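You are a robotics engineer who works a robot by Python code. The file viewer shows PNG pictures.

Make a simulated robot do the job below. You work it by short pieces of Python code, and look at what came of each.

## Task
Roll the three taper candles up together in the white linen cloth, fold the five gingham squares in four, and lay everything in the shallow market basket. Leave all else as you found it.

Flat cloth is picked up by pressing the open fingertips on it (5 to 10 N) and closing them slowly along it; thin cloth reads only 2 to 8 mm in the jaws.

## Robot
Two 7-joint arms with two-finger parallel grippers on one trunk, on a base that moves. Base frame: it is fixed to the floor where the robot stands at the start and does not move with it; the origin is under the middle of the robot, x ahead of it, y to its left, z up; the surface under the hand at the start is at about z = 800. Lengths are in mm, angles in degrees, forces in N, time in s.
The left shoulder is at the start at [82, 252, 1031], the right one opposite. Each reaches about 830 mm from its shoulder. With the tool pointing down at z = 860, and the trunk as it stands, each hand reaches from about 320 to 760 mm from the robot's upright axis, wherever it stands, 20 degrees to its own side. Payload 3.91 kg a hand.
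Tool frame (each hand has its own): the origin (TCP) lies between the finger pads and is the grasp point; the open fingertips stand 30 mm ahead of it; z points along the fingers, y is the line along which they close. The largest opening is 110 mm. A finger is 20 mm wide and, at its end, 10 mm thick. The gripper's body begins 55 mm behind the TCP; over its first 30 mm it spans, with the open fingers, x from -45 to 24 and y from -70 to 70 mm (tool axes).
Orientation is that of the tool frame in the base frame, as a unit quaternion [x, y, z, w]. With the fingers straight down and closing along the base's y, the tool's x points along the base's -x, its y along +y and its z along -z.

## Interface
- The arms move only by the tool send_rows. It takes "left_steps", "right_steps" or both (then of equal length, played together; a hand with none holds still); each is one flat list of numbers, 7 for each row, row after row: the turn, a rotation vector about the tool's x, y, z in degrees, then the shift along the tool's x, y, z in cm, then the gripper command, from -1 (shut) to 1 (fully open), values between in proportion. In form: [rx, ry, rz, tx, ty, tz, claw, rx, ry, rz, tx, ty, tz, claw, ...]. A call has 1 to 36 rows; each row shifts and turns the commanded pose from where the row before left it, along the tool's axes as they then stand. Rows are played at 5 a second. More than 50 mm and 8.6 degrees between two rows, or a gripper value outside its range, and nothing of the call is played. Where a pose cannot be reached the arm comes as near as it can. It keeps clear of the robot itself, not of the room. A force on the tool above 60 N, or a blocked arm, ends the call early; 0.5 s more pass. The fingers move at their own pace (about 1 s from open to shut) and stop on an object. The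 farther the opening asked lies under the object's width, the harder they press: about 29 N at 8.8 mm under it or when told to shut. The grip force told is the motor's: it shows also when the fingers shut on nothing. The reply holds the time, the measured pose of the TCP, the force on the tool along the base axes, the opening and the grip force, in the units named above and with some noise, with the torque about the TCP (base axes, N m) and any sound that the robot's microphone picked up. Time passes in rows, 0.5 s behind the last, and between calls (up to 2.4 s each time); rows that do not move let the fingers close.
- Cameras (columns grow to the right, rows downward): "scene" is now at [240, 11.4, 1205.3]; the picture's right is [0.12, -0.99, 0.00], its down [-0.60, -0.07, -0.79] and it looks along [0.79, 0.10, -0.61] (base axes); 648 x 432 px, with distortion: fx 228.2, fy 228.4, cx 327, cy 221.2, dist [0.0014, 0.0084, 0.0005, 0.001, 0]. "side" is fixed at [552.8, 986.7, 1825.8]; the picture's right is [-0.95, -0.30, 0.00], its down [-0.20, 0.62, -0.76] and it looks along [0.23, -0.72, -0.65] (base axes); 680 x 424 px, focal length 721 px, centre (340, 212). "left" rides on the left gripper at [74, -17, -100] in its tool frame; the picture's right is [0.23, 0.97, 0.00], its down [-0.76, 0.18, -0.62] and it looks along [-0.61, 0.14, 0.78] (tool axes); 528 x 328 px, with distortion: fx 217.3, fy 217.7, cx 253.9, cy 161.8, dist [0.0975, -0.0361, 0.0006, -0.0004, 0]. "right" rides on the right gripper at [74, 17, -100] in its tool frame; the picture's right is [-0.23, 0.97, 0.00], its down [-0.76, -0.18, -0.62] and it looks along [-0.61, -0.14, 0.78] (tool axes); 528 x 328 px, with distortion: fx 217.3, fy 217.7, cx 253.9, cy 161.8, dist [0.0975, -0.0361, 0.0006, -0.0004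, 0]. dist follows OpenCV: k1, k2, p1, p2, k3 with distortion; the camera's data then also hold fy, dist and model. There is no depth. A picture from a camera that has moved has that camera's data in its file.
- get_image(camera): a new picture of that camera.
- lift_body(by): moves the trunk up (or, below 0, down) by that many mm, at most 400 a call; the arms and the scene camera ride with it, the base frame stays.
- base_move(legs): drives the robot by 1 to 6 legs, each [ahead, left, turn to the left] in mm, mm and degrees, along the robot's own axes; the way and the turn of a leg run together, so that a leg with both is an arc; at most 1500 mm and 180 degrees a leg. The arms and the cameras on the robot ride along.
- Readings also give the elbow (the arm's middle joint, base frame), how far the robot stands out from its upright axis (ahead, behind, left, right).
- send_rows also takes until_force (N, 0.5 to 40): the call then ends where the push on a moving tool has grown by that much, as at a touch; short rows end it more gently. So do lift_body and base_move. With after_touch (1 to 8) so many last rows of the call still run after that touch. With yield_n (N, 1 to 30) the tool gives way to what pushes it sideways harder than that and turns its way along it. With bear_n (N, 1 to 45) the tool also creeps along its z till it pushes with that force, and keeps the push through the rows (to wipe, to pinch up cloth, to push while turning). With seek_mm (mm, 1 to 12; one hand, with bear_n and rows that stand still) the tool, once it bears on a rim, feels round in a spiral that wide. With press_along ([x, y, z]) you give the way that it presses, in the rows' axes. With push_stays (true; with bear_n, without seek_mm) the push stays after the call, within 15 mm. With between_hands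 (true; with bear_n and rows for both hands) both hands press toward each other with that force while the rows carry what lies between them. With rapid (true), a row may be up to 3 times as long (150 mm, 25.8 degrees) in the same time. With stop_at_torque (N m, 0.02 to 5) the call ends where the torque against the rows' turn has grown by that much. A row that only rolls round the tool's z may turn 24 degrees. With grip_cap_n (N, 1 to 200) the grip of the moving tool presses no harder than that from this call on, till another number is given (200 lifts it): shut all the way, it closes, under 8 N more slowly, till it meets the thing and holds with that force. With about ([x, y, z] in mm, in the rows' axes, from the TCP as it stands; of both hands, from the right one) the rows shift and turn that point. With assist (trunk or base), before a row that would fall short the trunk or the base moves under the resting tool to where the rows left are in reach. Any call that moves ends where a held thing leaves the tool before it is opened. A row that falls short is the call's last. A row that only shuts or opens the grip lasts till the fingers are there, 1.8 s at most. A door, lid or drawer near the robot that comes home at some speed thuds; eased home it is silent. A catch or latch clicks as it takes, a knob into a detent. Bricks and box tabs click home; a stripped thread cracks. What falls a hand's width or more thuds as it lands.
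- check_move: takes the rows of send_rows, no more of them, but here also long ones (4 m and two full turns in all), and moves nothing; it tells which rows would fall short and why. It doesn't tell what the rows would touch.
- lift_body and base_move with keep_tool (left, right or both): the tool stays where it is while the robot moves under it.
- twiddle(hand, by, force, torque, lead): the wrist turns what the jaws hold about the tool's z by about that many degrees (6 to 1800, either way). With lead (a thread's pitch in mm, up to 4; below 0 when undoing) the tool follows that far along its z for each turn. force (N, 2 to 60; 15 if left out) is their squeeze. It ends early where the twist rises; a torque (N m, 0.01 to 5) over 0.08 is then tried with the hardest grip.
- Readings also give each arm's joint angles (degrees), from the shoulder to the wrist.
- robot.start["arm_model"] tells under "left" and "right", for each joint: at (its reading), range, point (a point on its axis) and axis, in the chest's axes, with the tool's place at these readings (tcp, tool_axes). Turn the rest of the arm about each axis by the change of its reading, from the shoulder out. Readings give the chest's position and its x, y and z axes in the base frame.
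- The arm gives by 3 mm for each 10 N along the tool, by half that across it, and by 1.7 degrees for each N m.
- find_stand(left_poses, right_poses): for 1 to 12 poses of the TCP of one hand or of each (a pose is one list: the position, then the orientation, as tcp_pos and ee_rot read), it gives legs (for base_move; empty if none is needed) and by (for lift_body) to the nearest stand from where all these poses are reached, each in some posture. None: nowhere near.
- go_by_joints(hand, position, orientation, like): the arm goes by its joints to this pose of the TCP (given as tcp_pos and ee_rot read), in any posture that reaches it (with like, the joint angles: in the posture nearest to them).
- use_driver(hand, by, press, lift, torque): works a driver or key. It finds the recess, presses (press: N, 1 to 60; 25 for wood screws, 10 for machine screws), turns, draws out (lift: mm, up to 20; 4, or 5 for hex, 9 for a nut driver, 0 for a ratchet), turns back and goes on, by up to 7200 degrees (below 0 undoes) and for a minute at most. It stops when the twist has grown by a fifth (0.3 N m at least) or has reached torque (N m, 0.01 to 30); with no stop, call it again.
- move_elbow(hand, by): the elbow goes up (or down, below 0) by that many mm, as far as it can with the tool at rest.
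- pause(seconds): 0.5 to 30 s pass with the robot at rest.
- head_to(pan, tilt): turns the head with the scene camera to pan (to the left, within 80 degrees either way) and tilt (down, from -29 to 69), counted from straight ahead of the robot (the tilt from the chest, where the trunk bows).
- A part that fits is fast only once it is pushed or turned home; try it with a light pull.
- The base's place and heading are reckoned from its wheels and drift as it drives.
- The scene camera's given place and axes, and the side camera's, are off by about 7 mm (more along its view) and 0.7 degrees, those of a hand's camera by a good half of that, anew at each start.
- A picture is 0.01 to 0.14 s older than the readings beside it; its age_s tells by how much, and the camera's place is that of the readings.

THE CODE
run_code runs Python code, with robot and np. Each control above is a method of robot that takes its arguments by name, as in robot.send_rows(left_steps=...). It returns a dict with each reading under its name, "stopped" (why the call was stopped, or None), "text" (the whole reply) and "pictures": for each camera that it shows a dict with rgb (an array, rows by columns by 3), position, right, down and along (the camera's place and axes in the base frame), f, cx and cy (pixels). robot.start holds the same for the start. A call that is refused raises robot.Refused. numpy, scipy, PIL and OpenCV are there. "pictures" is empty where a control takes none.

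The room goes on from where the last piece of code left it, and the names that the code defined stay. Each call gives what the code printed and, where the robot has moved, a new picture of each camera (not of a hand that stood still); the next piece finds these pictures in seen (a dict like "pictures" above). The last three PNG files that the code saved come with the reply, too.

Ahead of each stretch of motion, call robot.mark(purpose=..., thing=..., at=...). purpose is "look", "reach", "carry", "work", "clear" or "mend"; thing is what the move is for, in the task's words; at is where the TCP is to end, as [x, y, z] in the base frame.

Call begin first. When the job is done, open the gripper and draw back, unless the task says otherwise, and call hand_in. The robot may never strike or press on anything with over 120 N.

Request:
begin()

```text
The code runs in /workdir/runs/start0.
time: 0.0
left_tcp_pos: [489.5, 216.0, 1009.6]
left_ee_rot: [0.003, 1.0, 0.002, -0.001]
left_wrist_force: [0.0, 0.0, 0.0]
left_ft_torque: [0.0, 0.0, 0.0]
left_gripper_width: 110.1
left_finger_force: 0.0
left_joint angles: [152.3, 44.2, -97.6, 103.7, 112.5, -97.4, 59.3]
left_elbow: [312.1, 462.9, 1150.1]
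right_tcp_pos: [542.8, -255.7, 959.9]
right_ee_rot: [0.002, 1.0, -0.003, -0.002]
right_wrist_force: [0.0, 0.0, 0.0]
right_ft_torque: [0.0, 0.0, 0.0]
right_gripper_width: 110.1
right_finger_force: 0.1
right_joint angles: [142.3, 45.5, -95.2, 95.2, 103.3, -97.1, 50.1]
right_elbow: [324.9, -467.9, 1107.1]
trunk travel left (down, up): [-291.0, 223.0]
robot x, y, heading: [-4.0, -0.2, 0.1]
stands out: [590.0, 320.0, 530.0, 540.0]
chest position: [65.5, -0.1, 1041.6]
chest axes: [[0.8283, 0.0, -0.5602], [0.0, 1.0, 0.0], [0.5602, 0.0, 0.8283]]
head pan, tilt: [7.0, 37.4]
at 0 s; pictures: scene, right, left, side
```

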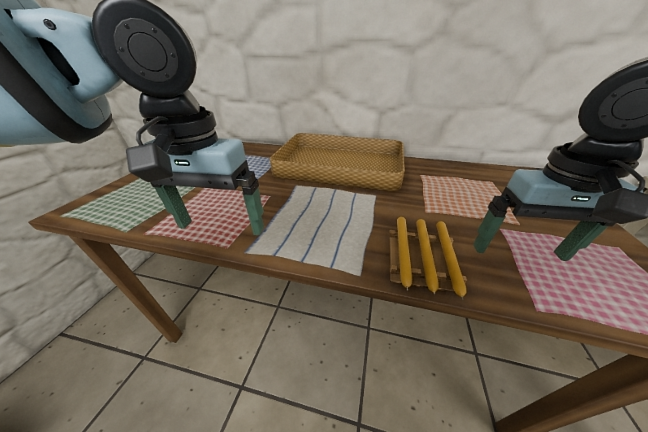

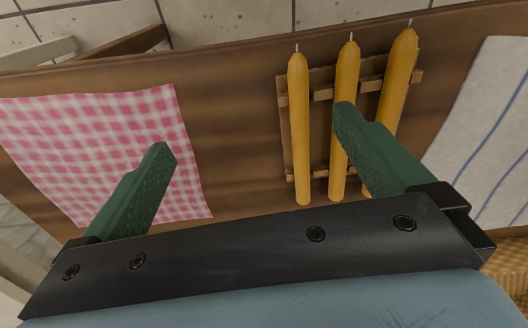

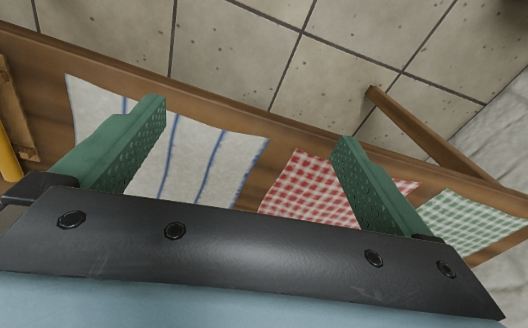

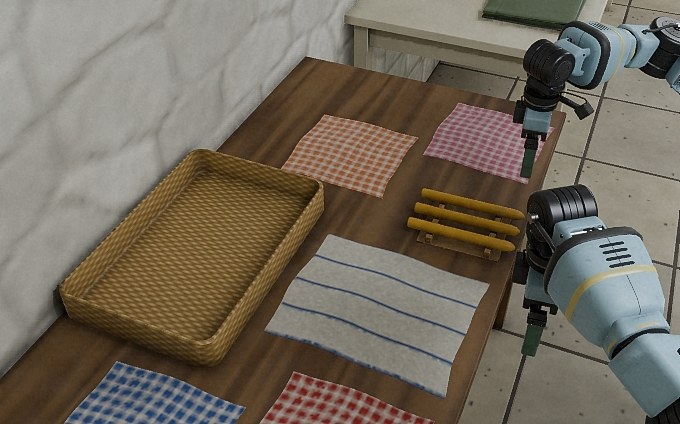

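```python
import numpy as np, cv2, json
from PIL import Image
print(robot.start.keys())
for k,v in robot.start.items():
    if k not in('pictures','text'): print(k, v)
for c,p in robot.start['pictures'].items():
    print(c,{k:(v if k!='rgb' else v.shape) for k,v in p.items()})
def save(p,name,scale=3,box=None):
    im=p['rgb'] if isinstance(p,dict) else p
    if box: im=im[box[1]:box[3],box[0]:box[2]]
    im=cv2.resize(np.ascontiguousarray(im),None,fx=scale,fy=scale,interpolation=cv2.INTER_CUBIC)
    Image.fromarray(im).save(name)
save(robot.start['pictures']['scene'],'a.png',2.5)
save(robot.start['pictures']['side'],'b.png',2.5)
print([m for m in dir(robot) if not m.startswith('_')])
```

```text
dict_keys(['stopped', 'text', 'time', 'left_tcp_pos', 'left_ee_rot', 'left_wrist_force', 'left_ft_torque', 'left_gripper_width', 'left_finger_force', 'left_joint angles', 'left_elbow', 'right_tcp_pos', 'right_ee_rot', 'right_wrist_force', 'right_ft_torque', 'right_gripper_width', 'right_finger_force', 'right_joint angles', 'right_elbow', 'trunk travel left (down, up)', 'robot x, y, heading', 'stands out', 'chest position', 'chest axes', 'head pan, tilt', 'pictures', 'arm_model'])
stopped None
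time 0.0
left_tcp_pos [489.5, 216.0, 1009.6]
left_ee_rot [0.003, 1.0, 0.002, -0.001]
left_wrist_force [0.0, 0.0, 0.0]
left_ft_torque [0.0, 0.0, 0.0]
left_gripper_width 110.1
left_finger_force 0.0
left_joint angles [152.3, 44.2, -97.6, 103.7, 112.5, -97.4, 59.3]
left_elbow [312.1, 462.9, 1150.1]
right_tcp_pos [542.8, -255.7, 959.9]
right_ee_rot [0.002, 1.0, -0.003, -0.002]
right_wrist_force [0.0, 0.0, 0.0]
right_ft_torque [0.0, 0.0, 0.0]
right_gripper_width 110.1
right_finger_force 0.1
right_joint angles [142.3, 45.5, -95.2, 95.2, 103.3, -97.1, 50.1]
right_elbow [324.9, -467.9, 1107.1]
trunk travel left (down, up) [-291.0, 223.0]
robot x, y, heading [-4.0, -0.2, 0.1]
stands out [590.0, 320.0, 530.0, 540.0]
chest position [65.5, -0.1, 1041.6]
chest axes [[0.8283, 0.0, -0.5602], [0.0, 1.0, 0.0], [0.5602, 0.0, 0.8283]]
head pan, tilt [7.0, 37.4]
arm_model {'left': {'at': [152.35, 44.23, -97.56, 103.75, 112.48, -97.36, 59.31], 'range': [[-66.0, 170.0], [-23.0, 147.0], [-147.0, 147.0], [2.0, 144.0], [-164.0, 164.0], [-115.0, 115.0], [-172.0, 172.0]], 'point': [[20.0, 182.0, 0.0], [20.0, 252.0, 0.0], [53.2, 321.6, 63.4], [143.8, 462.8, 227.8], [190.6, 394.0, 288.0], [262.9, 215.2, 368.4], [293.7, 215.4, 322.8]], 'axis': [[0.0, -1.0, 0.0], [-0.8858, 0.0, 0.4641], [-0.3326, -0.6975, -0.6347], [0.8355, 0.0943, -0.5414], [-0.346, 0.8557, -0.3848], [-0.714, -0.5062, -0.4838], [-0.5594, -0.0031, 0.8289]], 'slides': [False, False, False, False, False, False, False], 'tcp': [369.2, 215.8, 210.9], 'tool_axes': [[-0.8289, 0.0049, -0.5594], [0.0023, 1.0, 0.0053], [0.5594, 0.0031, -0.8289]]}, 'right': {'at': [142.27, 45.46, -95.18, 95.15, 103.28, -97.07, 50.11], 'range': [[-66.0, 170.0], [-23.0, 147.0], [-147.0, 147.0], [2.0, 144.0], [-164.0, 164.0], [-115.0, 115.0], [-172.0, 172.0]], 'point':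 [[20.0, -182.0, 0.0], [20.0, -252.0, 0.0], [62.9, -323.2, 55.4], [178.0, -468.2, 199.8], [237.9, -413.0, 262.4], [335.1, -254.3, 357.3], [365.8, -254.7, 311.7]], 'axis': [[0.0, -1.0, 0.0], [0.791, 0.0, -0.6119], [0.4292, -0.7127, 0.5548], [-0.7484, 0.0633, 0.6603], [0.4651, 0.7597, 0.4544], [0.6321, -0.6444, 0.4304], [0.5578, -0.0071, -0.8299]], 'slides': [False, False, False, False, False, False, False], 'tcp': [441.1, -255.6, 199.7], 'tool_axes': [[-0.8299, 0.0041, -0.5578], [0.0074, 1.0, -0.0036], [0.5578, -0.0071, -0.8299]]}}
scene {'position': array([ 240. ,   11.4, 1205.3]), 'right': array([ 0.1222, -0.9925,  0.    ]), 'down': array([-0.6031, -0.0743, -0.7942]), 'along': array([ 0.7882,  0.097 , -0.6077]), 'f': 228.2, 'cx': 327.0, 'cy': 221.2, 'fy': 228.4, 'dist': array([0.0014, 0.0084, 0.0005, 0.001 , 0.    ]), 'model': 'radial', 'age_s': 0.037, 'rgb': (432, 648, 3)}
right {'position': array([ 469.5, -237.4, 1060.6]), 'right': array([ 0.2316,  0.9728, -0.0082]), 'down': array([ 0.7624, -0.1763,  0.6227]), 'along': array([ 0.6042, -0.1504, -0.7825]), 'f': 217.3, 'cx': 253.9, 'cy': 161.8, 'fy': 217.7, 'dist': array([ 0.0975, -0.0361,  0.0006, -0.0004,  0.    ]), 'model': 'radial', 'age_s': 0.052, 'rgb': (328, 528, 3)}
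left {'position': array([ 415.6,  199. , 1109.2]), 'right': array([-0.222 ,  0.975 ,  0.0024]), 'down': array([0.763 , 0.1722, 0.6231]), 'along': array([ 0.6071,  0.1402, -0.7821]), 'f': 217.3, 'cx': 253.9, 'cy': 161.8, 'fy': 217.7, 'dist': array([ 0.0975, -0.0361,  0.0006, -0.0004,  0.    ]), 'model': 'radial', 'age_s': 0.029, 'rgb': (328, 528, 3)}
side {'position': array([ 552.8,  986.7, 1825.8]), 'right': array([-0.9542, -0.299 ,  0.    ]), 'down': array([-0.1957,  0.6244, -0.7562]), 'along': array([ 0.2261, -0.7216, -0.6543]), 'f': 721.4, 'cx': 340.0, 'cy': 212.0, 'age_s': 0.062, 'rgb': (424, 680, 3)}
['Refused', 'start']
at 0 s; pictures: a.png, b.png
```

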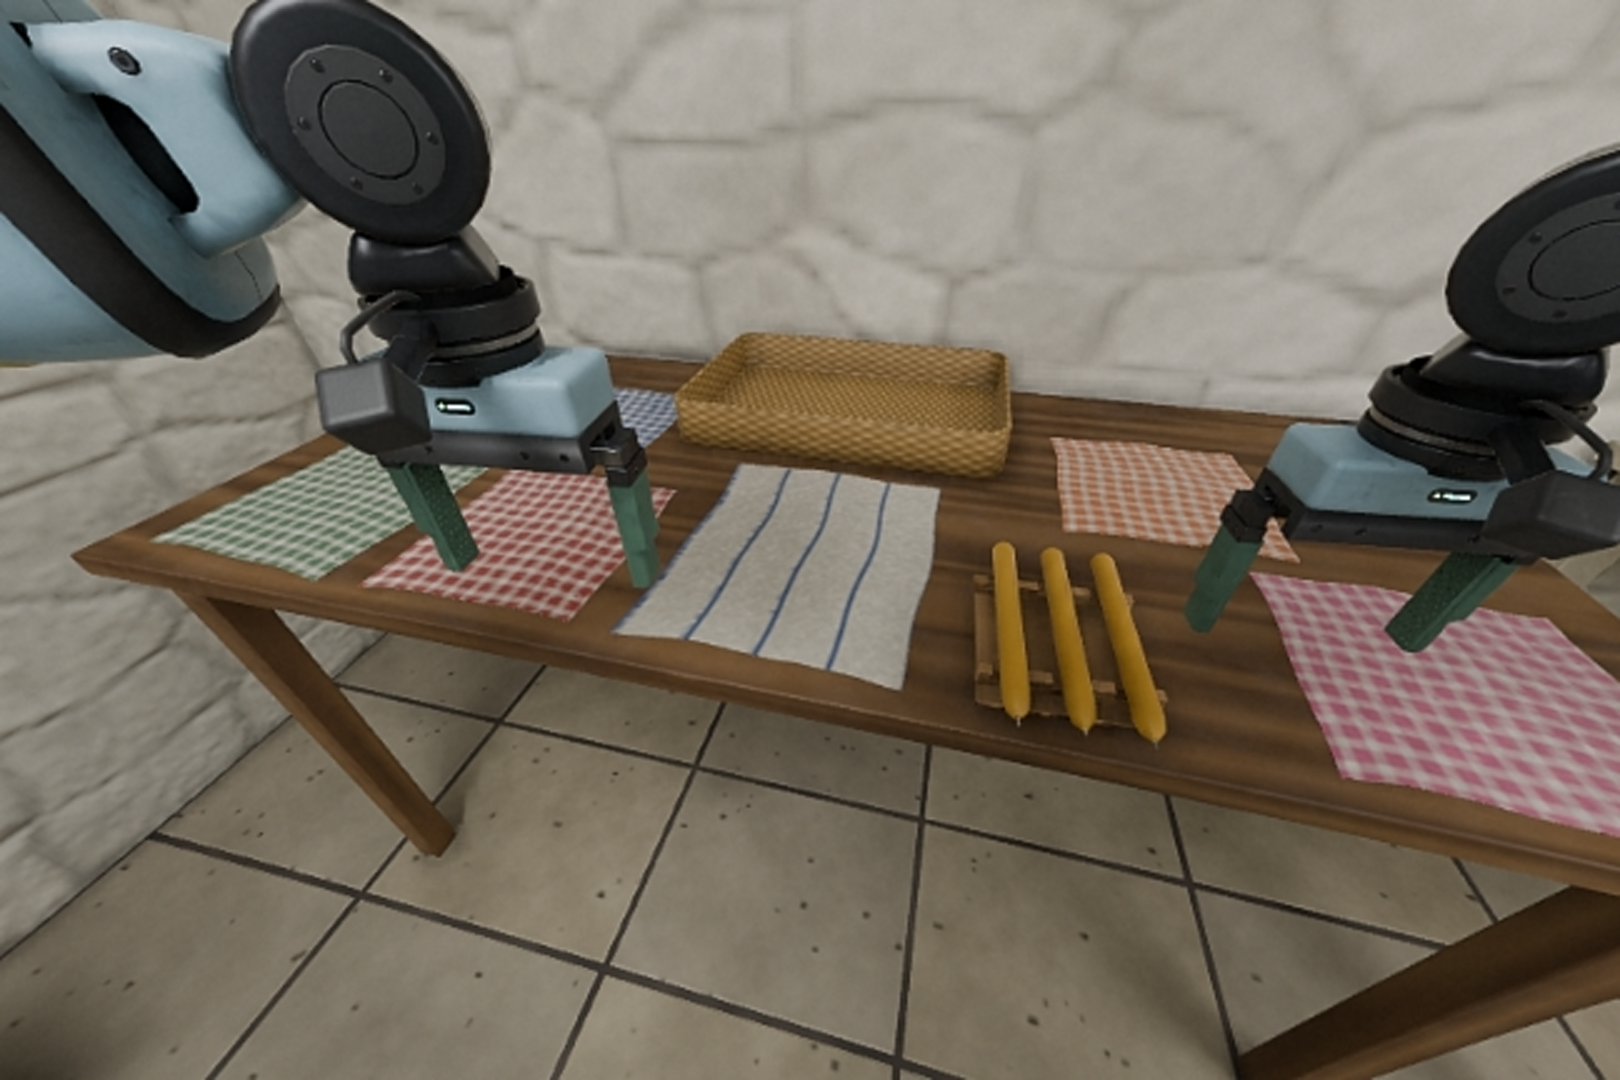

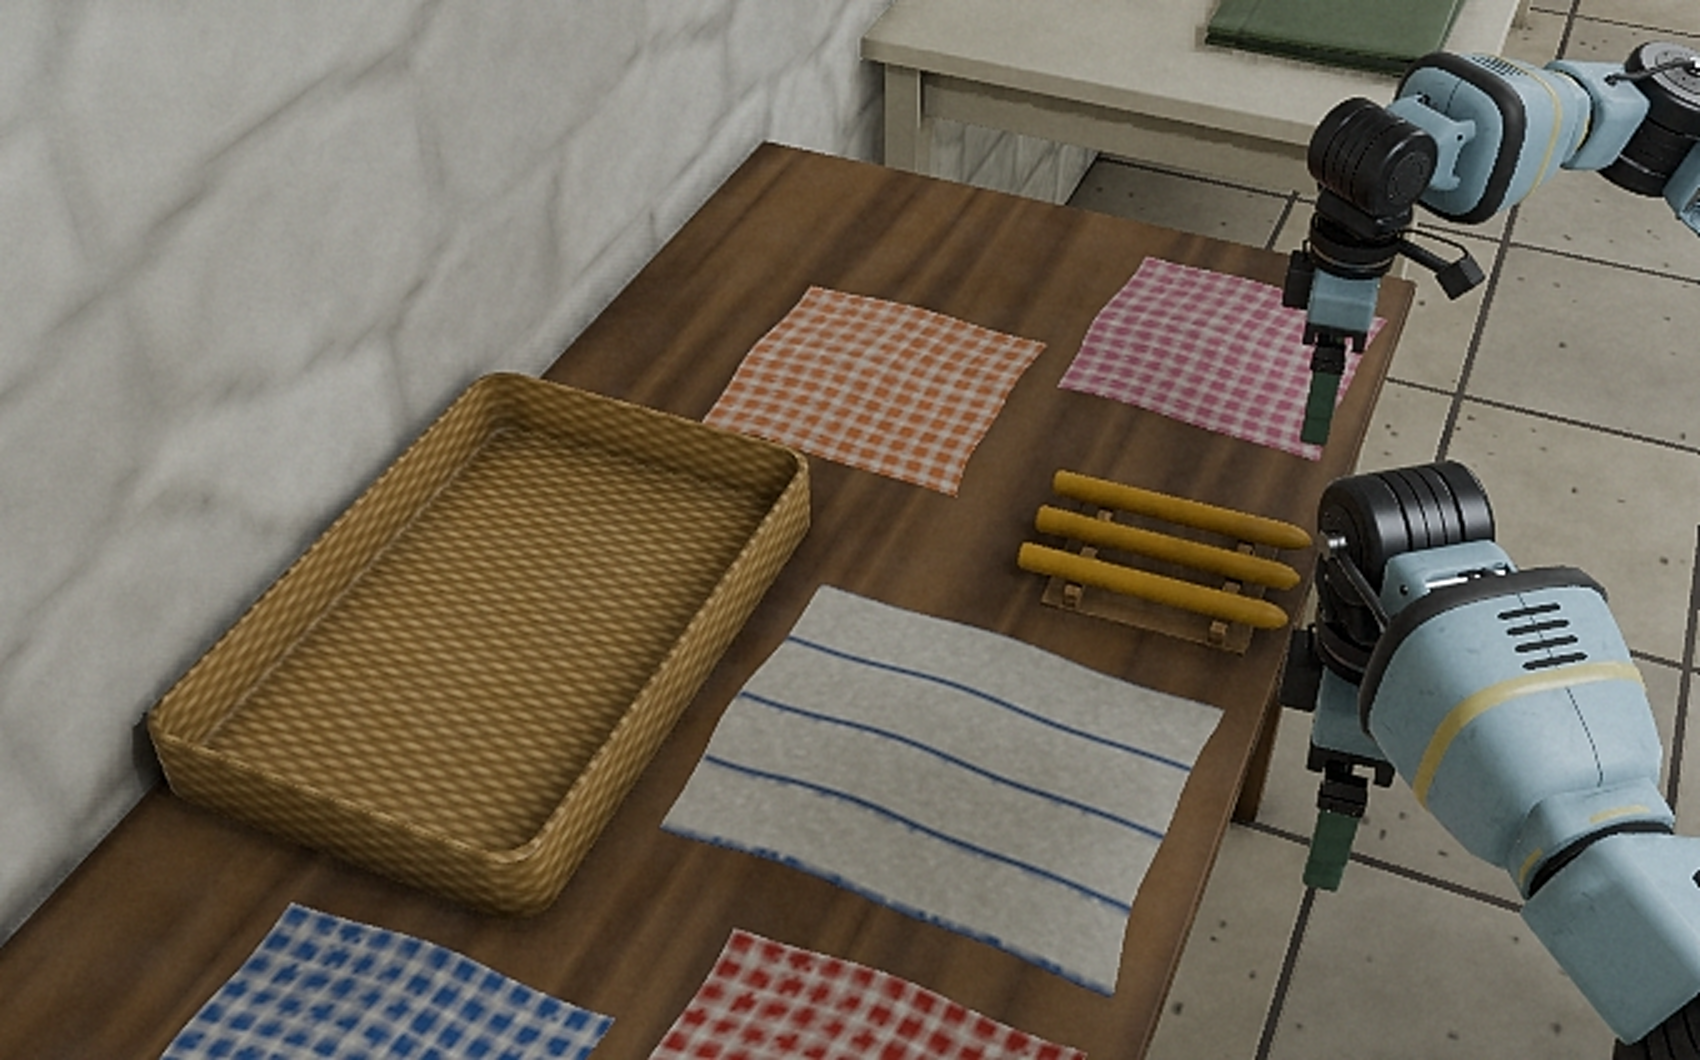

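```python
from scipy.spatial.transform import Rotation as R
def camK(p):
    return np.array([[p['f'],0,p['cx']],[0,p.get('fy',p['f']),p['cy']],[0,0,1.]]), np.array(p.get('dist',np.zeros(5)),float)
def camR(p):
    M=np.array([p['right'],p['down'],p['along']],float)
    u,s,vt=np.linalg.svd(M); return u@vt
def ray(p,u,v):
    K,D=camK(p)
    x=cv2.undistortPointsIter(np.array([[[u,v]]],float),K,D,None,None,(cv2.TERM_CRITERIA_COUNT|cv2.TERM_CRITERIA_EPS,100,1e-9))[0,0]
    d=camR(p).T@np.array([x[0],x[1],1.]); return np.array(p['position'],float), d/np.linalg.norm(d)
def onz(p,u,v,z=800):
    o,d=ray(p,u,v); return o+d*(z-o[2])/d[2]
def proj(p,P):
    P=np.asarray(P,float).reshape(-1,3); K,D=camK(p)
    c=(P-p['position'])@camR(p).T
    x=c[:,0]/c[:,2]; y=c[:,1]/c[:,2]; r2=x*x+y*y
    rad=1+D[0]*r2+D[1]*r2**2+D[4]*r2**3
    xd=x*rad+2*D[2]*x*y+D[3]*(r2+2*x*x); yd=y*rad+D[2]*(r2+2*y*y)+2*D[3]*x*y
    uv=np.stack([K[0,0]*xd+K[0,2],K[1,1]*yd+K[1,2]],1)
    bad=(c[:,2]<=1)|((r2>3.2)&(abs(D[0])>0.05))
    uv[bad]=-1e4
    return uv
def tri(obs):
    A=np.zeros((3,3));b=np.zeros(3)
    for p,u,v in obs:
        o,d=ray(p,u,v); M=np.eye(3)-np.outer(d,d); A+=M;b+=M@o
    X=np.linalg.solve(A,b)
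    return X,[float(np.linalg.norm(np.cross(X-ray(p,u,v)[0],ray(p,u,v)[1]))) for p,u,v in obs]
def ortho(p,name=None,xr=(400,1150),yr=(-750,950),z=800,s=1.0,grid=50,marks=()):
    # picture: up=+x, left=+y
    H=int((xr[1]-xr[0])*s); W=int((yr[1]-yr[0])*s)
    xs=xr[1]-(np.arange(H)+.5)/s; ys=yr[1]-(np.arange(W)+.5)/s
    X,Y=np.meshgrid(xs,ys,indexing='ij')
    uv=proj(p,np.stack([X,Y,np.full_like(X,z)],-1).reshape(-1,3)).reshape(H,W,2).astype(np.float32)
    im=cv2.remap(np.ascontiguousarray(p['rgb']),uv[...,0],uv[...,1],cv2.INTER_CUBIC)
    if grid:
        ov=im.copy()
        for x in range(int(np.ceil(xr[0]/grid))*grid,int(xr[1]),grid):
            r=int((xr[1]-x)*s); cv2.line(ov,(0,r),(W,r),(0,255,255),1)
        for y in range(int(np.ceil(yr[0]/grid))*grid,int(yr[1]),grid):
            c=int((yr[1]-y)*s); cv2.line(ov,(c,0),(c,H),(0,255,255),1)
        im=cv2.addWeighted(ov,.3,im,.7,0)
        for x in range(int(np.ceil(xr[0]/grid))*grid,int(xr[1]),grid):
            cv2.putText(im,str(x),(2,int((xr[1]-x)*s)-2),0,.4,(255,255,0),1)
        for y in range(int(np.ceil(yr[0]/grid))*grid,int(yr[1]),grid):
            cv2.putText(im,str(y),(int((yr[1]-y)*s)+1,12),0,.4,(255,255,0),1)
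    for m in marks:
        cv2.circle(im,(int((yr[1]-m[1])*s),int((xr[1]-m[0])*s)),3,(255,0,255),-1)
    if name: Image.fromarray(im).save(name)
    return im
S0=robot.start['pictures']
ortho(S0['scene'],'a.png'); ortho(S0['side'],'b.png')
sc,sd=S0['scene'],S0['side']
def q(a): return (a+.5)/2.5-.5
for n,a,b in [('linen NL',(613,631),(1114,994)),('linen NR',(901,689),(1224,711)),('linen FR',(941,489),(823,585)),('linen FL',(739,464),(661,827)),('orange NL',(1062,530),(956,496)),('orange NR',(1299,561),(1047,344)),('pink FL',(1251,573),(1058,386)),('pink NL',(1342,776),(1319,460)),('red FR',(675,490),(735,928)),
  ('c1 end',(1003,548),(1022,556)),('c2 end',(1052,553),(1040,518)),('c3 end',(1102,559),(1057,483)),('c1 tip',(1018,716),(1287,619)),('c2 tip',(1086,727),(1300,579)),('c3 tip',(1155,739),(1312,541))]:
    X,e=tri([(sc,q(a[0]),q(a[1])),(sd,q(b[0]),q(b[1]))]); print(n,X.round(1),np.round(e,1),onz(sc,q(a[0]),q(a[1])).round(),onz(sd,q(b[0]),q(b[1])).round())
```

```text
linen NL [600.6 258.4 809.8] [5.2 5.2] [616. 263. 800.] [597. 255. 800.]
linen NR [566.8 -19.2 810.2] [2.3 2.3] [578. -21. 800.] [566. -27. 800.]
linen FR [908.3 -67.8 809.2] [4.6 4.6] [931. -73. 800.] [909. -71. 800.]
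linen FL [940.7 214.7 810. ] [5.1 5.1] [967. 218. 800.] [941. 213. 800.]
orange NL [ 830.2 -207.9  811.2] [2.3 2.3] [ 850. -217.  800.] [ 832. -218.  800.]
orange NR [ 804.2 -457.3  810.5] [0.4 0.4] [ 820. -470.  800.] [ 807. -471.  800.]
pink FL [ 780.  -398.7  806.5] [0.8 0.8] [ 790. -407.  800.] [ 781. -406.  800.]
pink NL [ 529.7 -349.8  810.6] [1.4 1.4] [ 536. -358.  800.] [ 530. -366.  800.]
red FR [859.4 282.4 810.3] [5.7 5.7] [884. 288. 800.] [858. 281. 800.]
c1 end [ 752.6 -124.2  833.4] [3.3 3.3] [ 804. -139.  800.] [ 758. -157.  800.]
c2 end [ 748.7 -174.5  834.6] [3. 3.] [ 801. -195.  800.] [ 754. -210.  800.]
c3 end [ 744.9 -224.5  834.5] [2.8 2.8] [ 796. -250.  800.] [ 750. -262.  800.]
c1 tip [ 532.7 -108.5  834.9] [0.7 0.7] [ 561. -120.  800.] [ 532. -146.  800.]
c2 tip [ 528.4 -158.   835.7] [0.6 0.6] [ 557. -175.  800.] [ 527. -199.  800.]
c3 tip [ 524.1 -206.5  836.5] [0.2 0.2] [ 552. -228.  800.] [ 523. -251.  800.]
at 0 s; pictures: a.png, b.png
```

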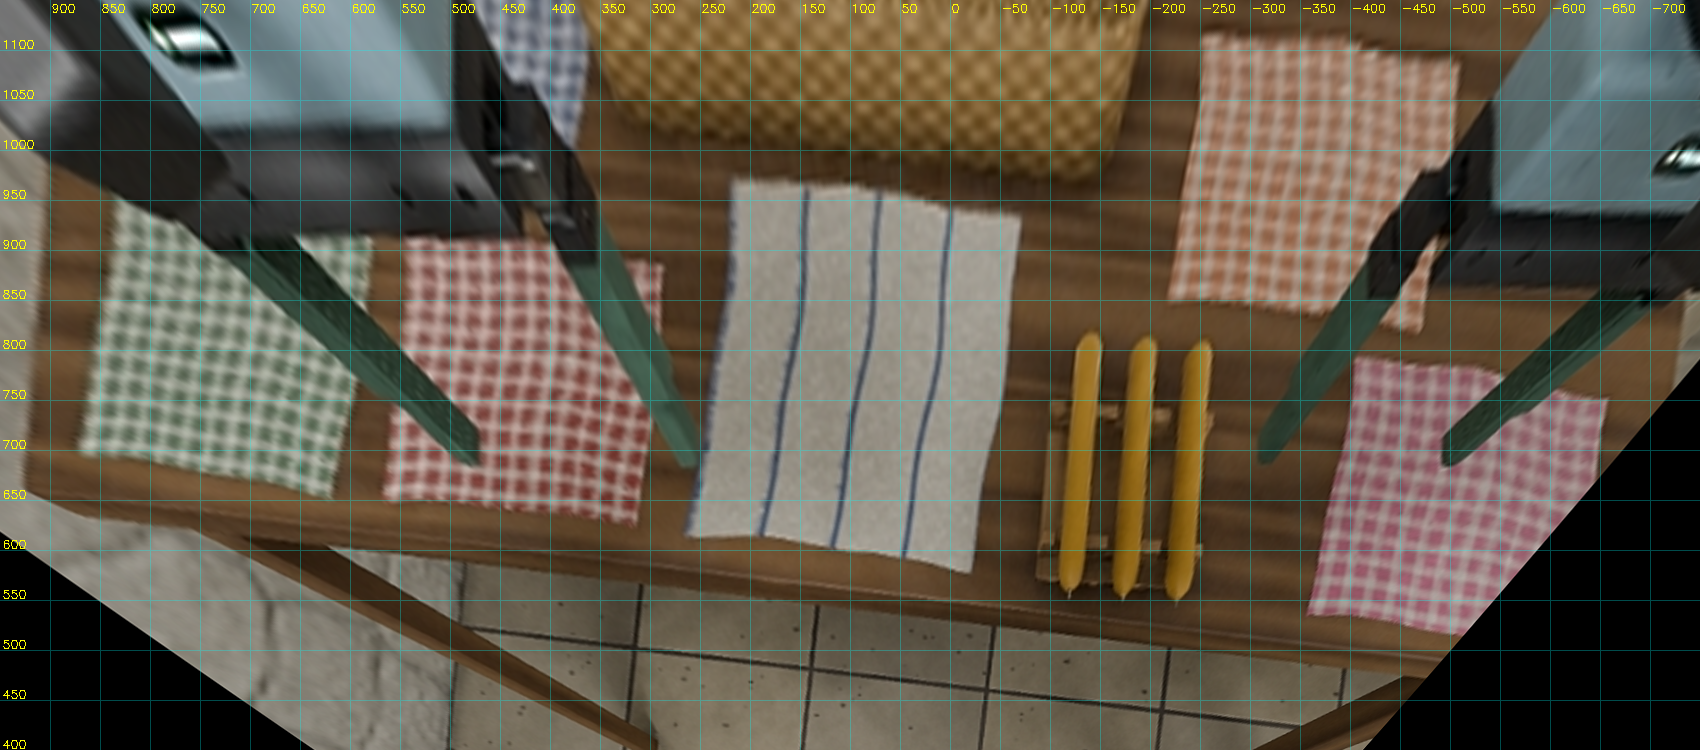

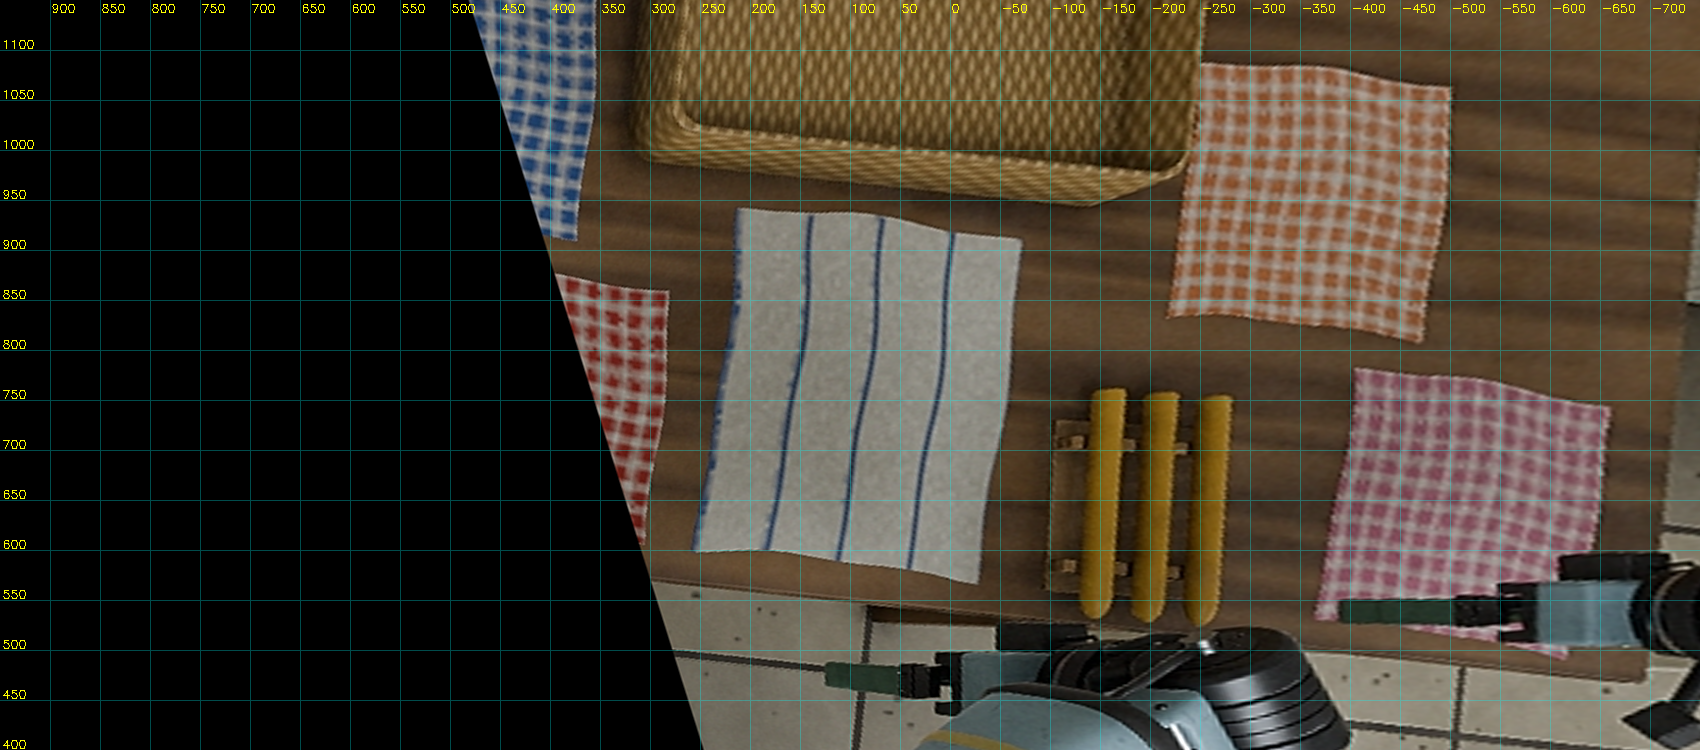

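```python
TH=np.radians(-6.2)
def uv_(P): return np.array([np.cos(TH)*P[0]+np.sin(TH)*P[1],-np.sin(TH)*P[0]+np.cos(TH)*P[1],P[2]]).round()
for n,a,z in [('wall floor1',(0,958),0),('wall floor2',(380,637),0),('leg L foot',(440,856),0),('table NL',(72,556),805),('table edge',(900,722),805),('table edge R',(1619,868),805),('legR foot',(1240,1070),0),('green NL',(152,540),805),('green NR',(316,579),805),('red NL',(362,583),805),('red NR',(570,621),805)]:
    P=onz(sc,q(a[0]),q(a[1]),z); print(n,P.round(),uv_(P))
for n,a,b in [('basket rim NL',(679,396),(525,858)),('rim NR',(1008,432),(803,455)),('rim FR',(1005,354),(492,375)),('rim FL',(746,335),(152,722))]:
    X,e=tri([(sc,q(a[0]),q(a[1])),(sd,q(b[0]),q(b[1]))]); print(n,X.round(1),np.round(e,1),uv_(X))
for n,b in [('table FR',(765,142)),('table NR',(1414,281)),('edge',(1143,1058)),('far edge',(0,950)),('blue FR',(291,904)),('blue NR',(615,1019))]:
    P=onz(sd,q(b[0]),q(b[1]),805); print(n,P.round(),uv_(P))
for x in (800,900,1000,1100,1200):
    r=robot.find_stand(left_poses=[[x,100,835,0,1,0,0]],right_poses=[[x,-100,835,0,1,0,0]]); print(x,r)
save(S0['right'],'a.png',3); save(S0['left'],'b.png',3); save(sd,'c.png',6,(390,170,550,280))
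```

```text
wall floor1 [ 465. 1496.    0.] [ 301. 1537.    0.]
wall floor2 [1252. 1424.    0.] [1091. 1551.    0.]
leg L foot [698. 850.   0.] [602. 920.   0.]
table NL [653. 909. 805.] [551. 974. 805.]
table edge [539. -20. 805.] [538.  38. 805.]
table edge R [ 488. -487.  805.] [ 537. -431.  805.]
legR foot [ 554. -621.    0.] [ 618. -557.    0.]
green NL [690. 857. 805.] [594. 927. 805.]
green NR [648. 612. 805.] [578. 679. 805.]
red NL [648. 558. 805.] [584. 625. 805.]
red NR [619. 309. 805.] [582. 374. 805.]
basket rim NL [994.9 313.4 879.7] [10.5 10.5] [955. 419. 880.]
rim NR [ 950.8 -147.5  876.3] [3.9 3.9] [961. -44. 876.]
rim FR [1257.2 -181.3  875.3] [8.1 8.1] [1269.  -44.  875.]
rim FL [1301.6  282.3  878.3] [7.5 7.5] [1263.  421.  878.]
table FR [1204. -763.  805.] [1280. -628.  805.]
table NR [ 470. -688.  805.] [ 541. -633.  805.]
edge [569. 302. 805.] [534. 361. 805.]
far edge [1328.  451.  805.] [1272.  592.  805.]
blue FR [1159.  358.  805.] [1114.  481.  805.]
blue NR [907. 377. 805.] [861. 472. 805.]
800 {'stopped': None, 'text': 'legs: [[225.0, 0.0, 0.0]]\nby: 0.0', 'legs': [[225.0, 0.0, 0.0]], 'by': 0.0, 'pictures': {}}
900 {'stopped': None, 'text': 'legs: [[375.0, 0.0, 0.0]]\nby: 0.0', 'legs': [[375.0, 0.0, 0.0]], 'by': 0.0, 'pictures': {}}
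1000 {'stopped': None, 'text': 'legs: [[450.0, 0.0, 0.0]]\nby: 0.0', 'legs': [[450.0, 0.0, 0.0]], 'by': 0.0, 'pictures': {}}
1100 {'stopped': None, 'text': 'legs: [[450.0, 0.0, 0.0]]\nby: 0.0', 'legs': [[450.0, 0.0, 0.0]], 'by': 0.0, 'pictures': {}}
1200 {'stopped': None, 'text': 'legs: None\nby: None', 'legs': None, 'by': None, 'pictures': {}}
at 0 s; pictures: scene, side, a.png, b.png, c.png
```

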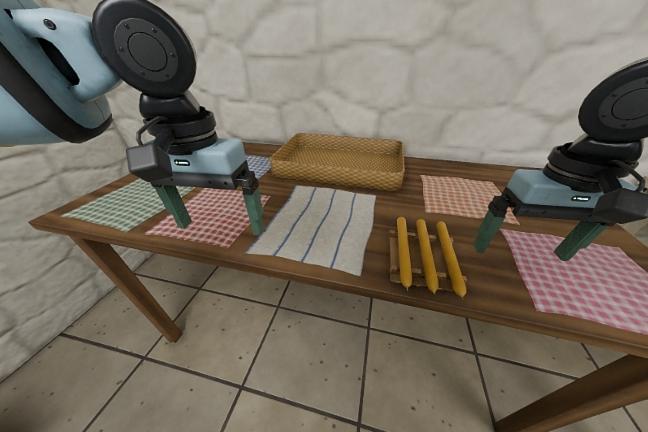

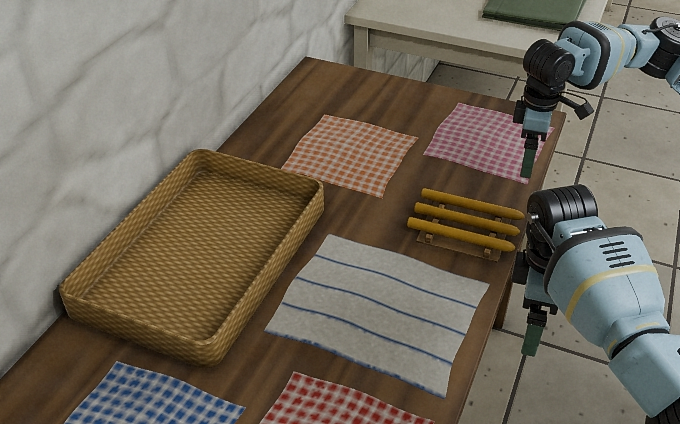

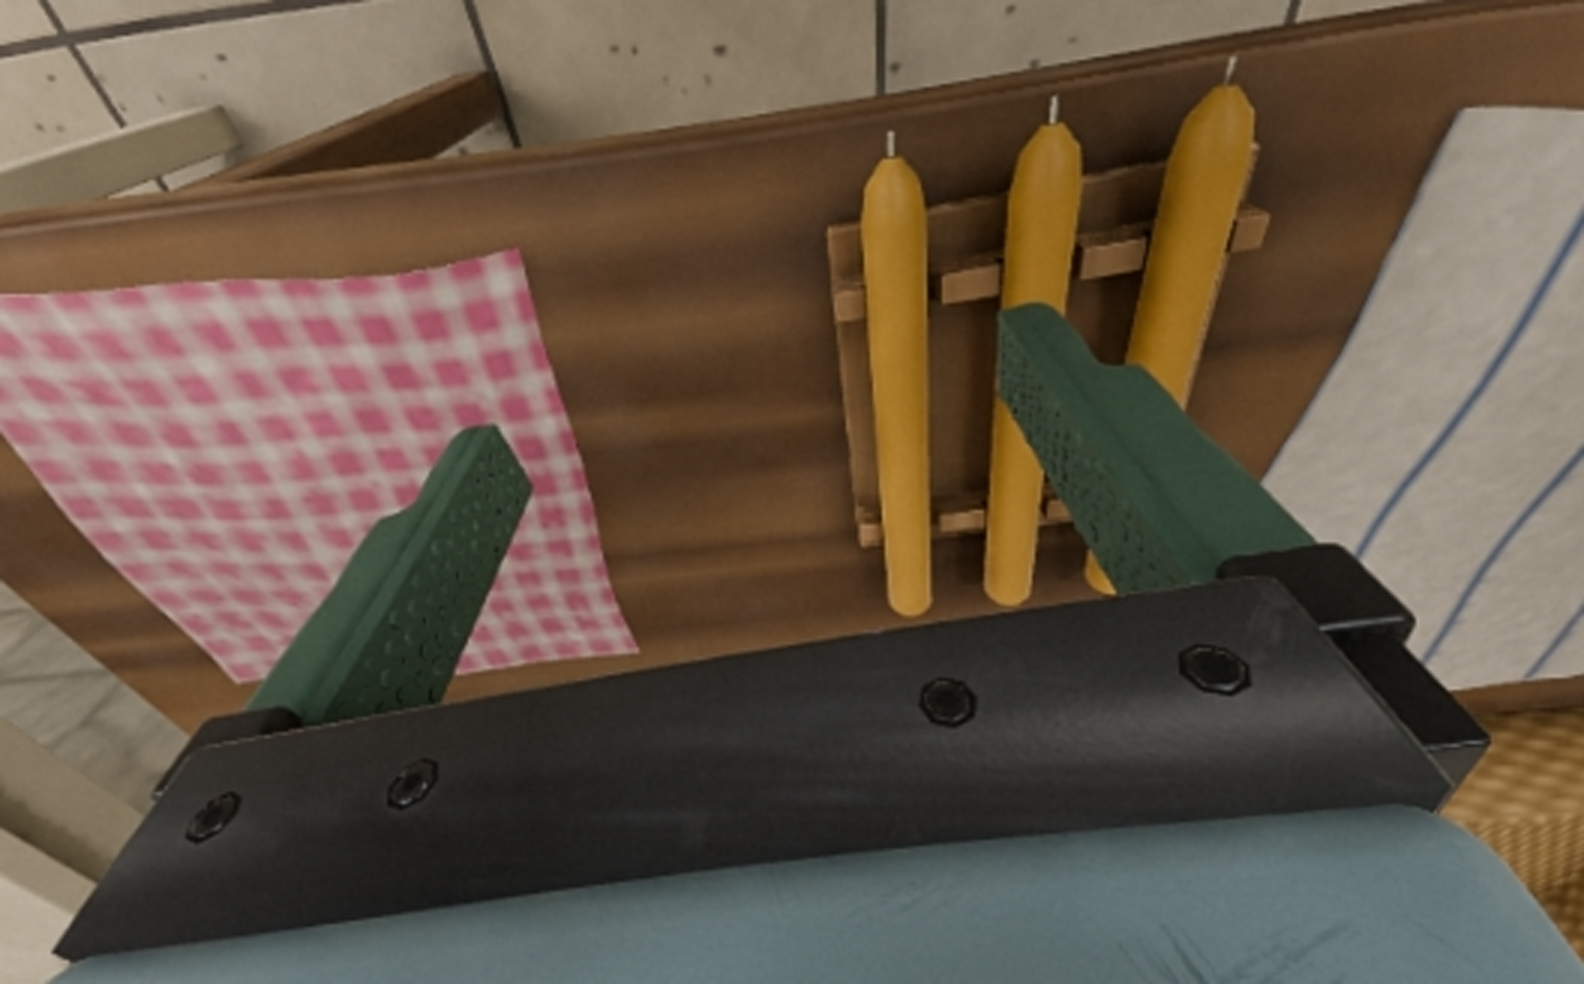

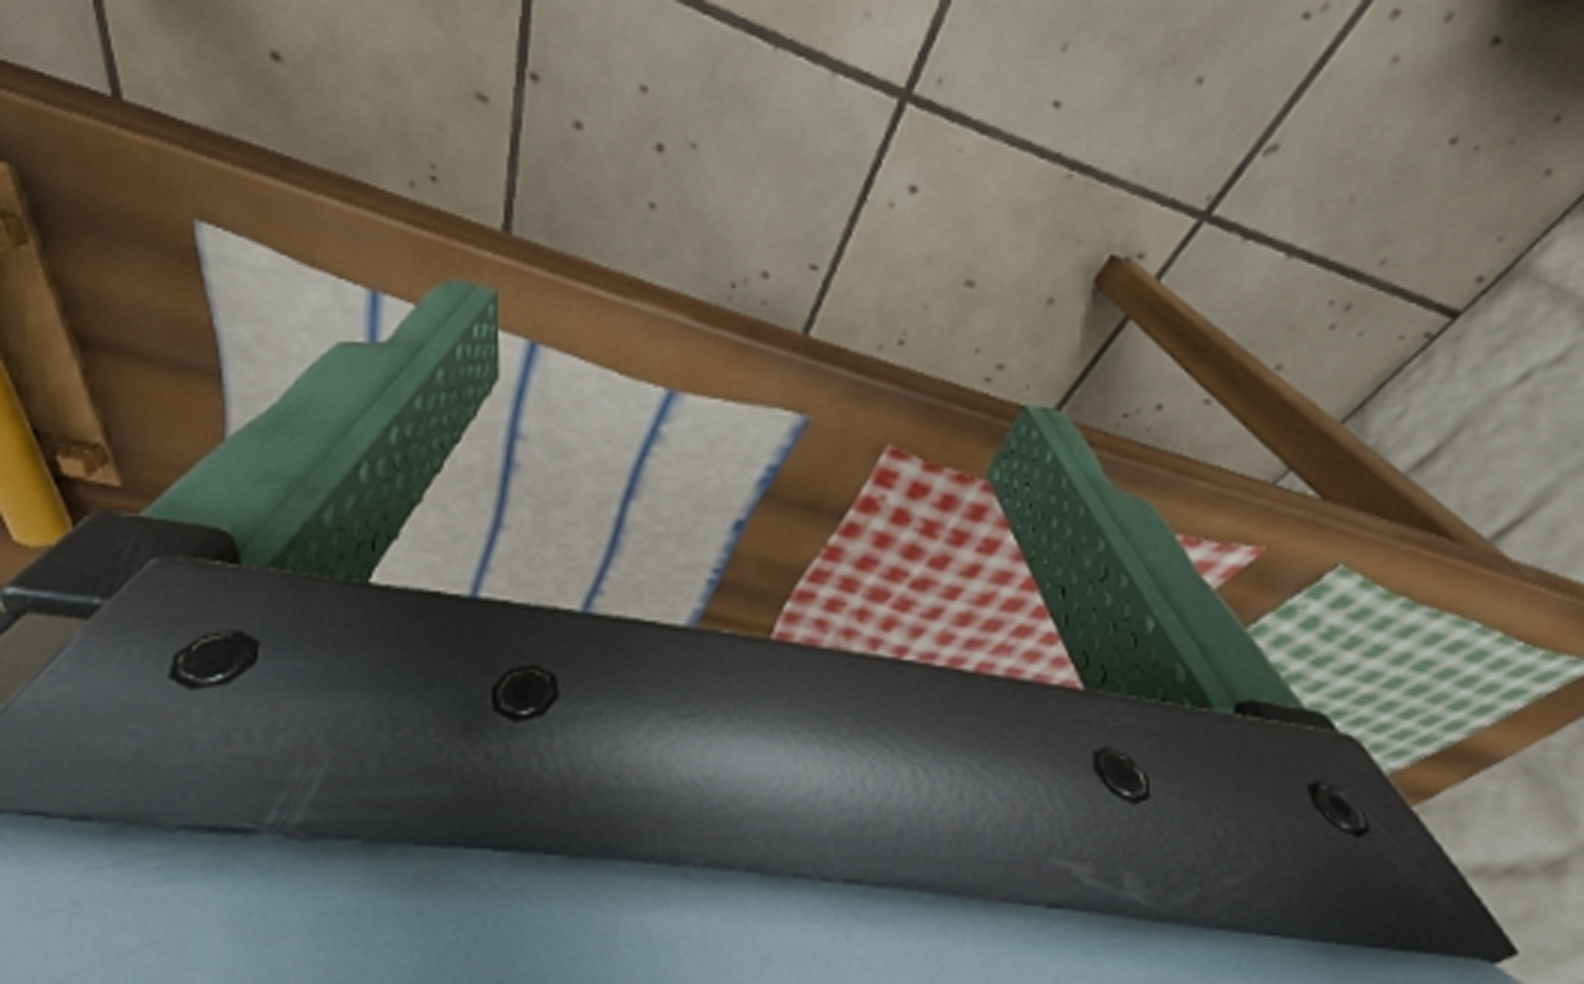

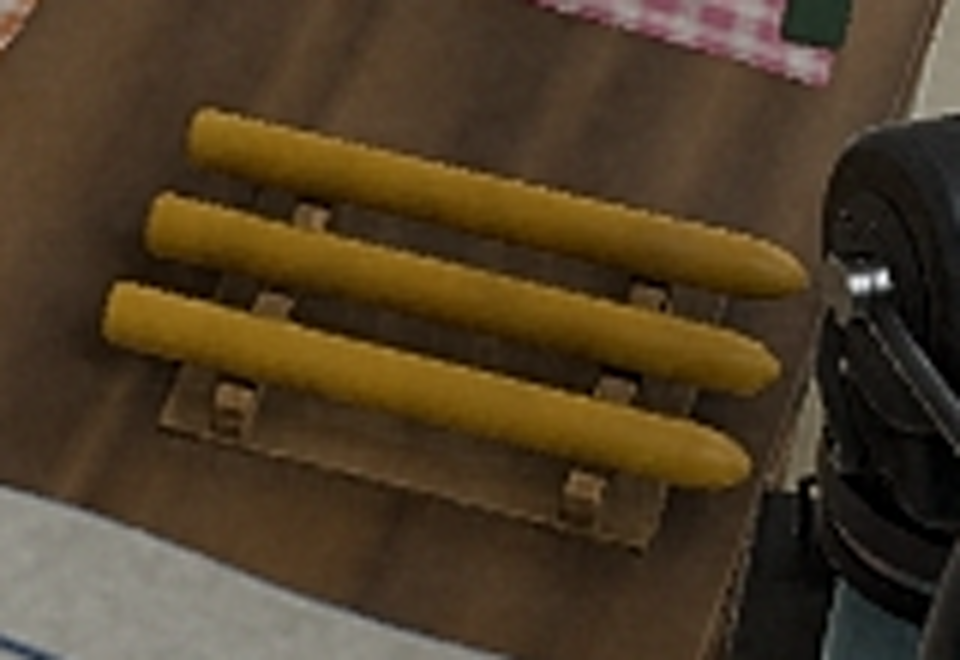

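```python
from scipy.optimize import least_squares
def corr(p,d):
    p=dict(p); M=camR(p)
    p['position']=np.array(p['position'],float)+M.T@np.array(d[:3])
    M2=R.from_rotvec(np.radians(d[3:])).as_matrix().T@M
    p['right'],p['down'],p['along']=M2; return p
def q3(a): return (a+.5)/3-.5
def Q(a,s): return ((a[0]+.5)/s-.5,(a[1]+.5)/s-.5)
def Qc(a): return ((a[0]+.5)/6-.5+390,(a[1]+.5)/6-.5+170)
obs={ # name: (on table?, {cam:px})
'linNL':(1,{'scene':Q((613,631),2.5),'side':Q((1114,994),2.5),'left':Q((809,417),3)}),
'linNR':(1,{'scene':Q((901,689),2.5),'side':Q((1224,711),2.5),'left':Q((196,220),3),'right':Q((1461,107),3)}),
'linFR':(1,{'scene':Q((941,489),2.5),'side':Q((823,585),2.5)}),
'linFL':(1,{'scene':Q((739,464),2.5),'side':Q((661,827),2.5)}),
'orNL':(1,{'scene':Q((1062,530),2.5),'side':Q((956,496),2.5)}),
'orNR':(1,{'scene':Q((1299,561),2.5),'side':Q((1047,344),2.5)}),
'orFR':(1,{'scene':Q((1232,455),2.5),'side':Q((811,286),2.5)}),
'pkFL':(1,{'scene':Q((1251,573),2.5),'side':Q((1058,386),2.5),'right':Q((639,652),3)}),
'pkNL':(1,{'scene':Q((1342,776),2.5),'side':Q((1319,460),2.5),'right':Q((519,249),3)}),
'pkFR':(1,{'scene':Q((1549,618),2.5),'side':Q((1146,257),2.5),'right':Q((235,684),3)}),
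'rdFR':(1,{'scene':Q((675,490),2.5),'side':Q((735,928),2.5)}),
'rdNR':(1,{'scene':Q((570,621),2.5),'left':Q((888,446),3)}),
'rdNL':(1,{'scene':Q((362,583),2.5),'left':Q((1267,547),3)}),
'grNR':(1,{'scene':Q((316,579),2.5),'left':Q((1341,564),3)}),
'c1tip':(0,{'scene':Q((1018,716),2.5),'side':Qc((750,466)),'right':Q((1229,87),3)}),
'c2tip':(0,{'scene':Q((1086,727),2.5),'side':Qc((779,371)),'right':Q((1053,126),3)}),
'c3tip':(0,{'scene':Q((1155,739),2.5),'side':Qc((807,277)),'right':Q((891,159),3)}),
'c1end':(0,{'scene':Q((1002,551),2.5),'side':Qc((112,311))}),
'c2end':(0,{'scene':Q((1051,556),2.5),'side':Qc((154,222)),'right':Q((1008,585),3)}),
'c3end':(0,{'scene':Q((1101,562),2.5),'side':Qc((196,137)),'right':Q((909,596),3)}),
}
cams=['scene','side','left','right']; names=list(obs)
sig={'scene':[3.5,3.5,5,.4,.4,.4],'side':[3.5,3.5,5,.4,.4,.4],'left':[3,3,3.5,.3,.3,.3],'right':[3,3,3.5,.3,.3,.3]}
X0=np.array([tri([(S0[c],*px) for c,px in obs[n][1].items()])[0] for n in names])
def res(x):
    cs={c:corr(S0[c],x[6*i:6*i+6]) for i,c in enumerate(cams)}; z0=x[24]; X=x[25:].reshape(-1,3); r=[]
    for i,c in enumerate(cams): r+=list(x[6*i:6*i+6]/sig[c])
    for n,P in zip(names,X):
        for c,px in obs[n][1].items(): r+=list((proj(cs[c],P)[0]-px)/(0.5 if obs[n][0] else 0.9))
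        if obs[n][0]: r.append((P[2]-z0)/0.5)
    return np.array(r)
s=least_squares(res,np.r_[np.zeros(24),805,X0.ravel()])
print('cost',s.cost,len(s.fun),'z0',s.x[24]); CAL={c:s.x[6*i:6*i+6] for i,c in enumerate(cams)}
for c in cams: print(c,CAL[c].round(2))
PT=dict(zip(names,s.x[25:].reshape(-1,3)))
for n in names: print(n,PT[n].round(1),uv_(PT[n]))
print(np.sqrt(np.diag(np.linalg.inv(s.jac.T@s.jac)))[24:28])
# candle width
pr=corr(S0['right'],CAL['right'])
print(np.linalg.norm(onz(pr,*Q((866,300),3),z=PT['c3tip'][2])-onz(pr,*Q((928,295),3),z=PT['c3tip'][2])),np.linalg.norm(onz(pr,*Q((886,580),3),z=PT['c3tip'][2])-onz(pr,*Q((931,578),3),z=PT['c3tip'][2])))
```

```text
cost 23.40678396564347 140 z0 803.7943567690421
scene [-2.27 -0.24 -2.73 -0.7  -0.46 -0.41]
side [-0.78  1.25 -0.04 -0.13 -0.04  0.18]
left [-2.56 -0.73  6.4   0.    0.01 -0.18]
right [-0.94  0.81 -6.21  0.18  0.51  0.6 ]
linNL [599.  264.4 803.9] [567. 328. 804.]
linNR [565.7 -16.6 803.5] [564.  45. 804.]
linFR [907.5 -61.4 803.7] [909.  37. 804.]
linFL [939.6 221.  803.8] [910. 321. 804.]
orNL [ 831.1 -204.3  803.9] [ 848. -113.  804.]
orNR [ 805.3 -454.   803.9] [ 850. -364.  804.]
orFR [1058.3 -485.8  803.8] [1105. -369.  804.]
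pkFL [ 779.1 -392.2  803.6] [ 817. -306.  804.]
pkNL [ 530.4 -349.6  803.8] [ 565. -290.  804.]
pkFR [ 741.5 -641.8  803.9] [ 807. -558.  804.]
rdFR [857.7 288.8 803.8] [822. 380. 804.]
rdNR [608.1 312.7 803.8] [571. 377. 804.]
rdNL [630.  559.9 803.8] [566. 625. 804.]
grNR [631.5 612.1 803.8] [562. 677. 804.]
c1tip [ 532.9 -106.6  827.8] [541. -48. 828.]
c2tip [ 529.9 -157.1  827.8] [544. -99. 828.]
c3tip [ 526.3 -207.4  827.8] [ 546. -149.  828.]
c1end [ 753.2 -121.1  825.6] [762. -39. 826.]
c2end [ 748.7 -171.   825.2] [763. -89. 825.]
c3end [ 745.1 -222.1  825.2] [ 765. -140.  825.]
[2.57751856 2.27434679 2.0981635  2.57838119]
23.00680558866564 23.128089948763957
at 0 s; pictures: none, as the robot has not moved
```

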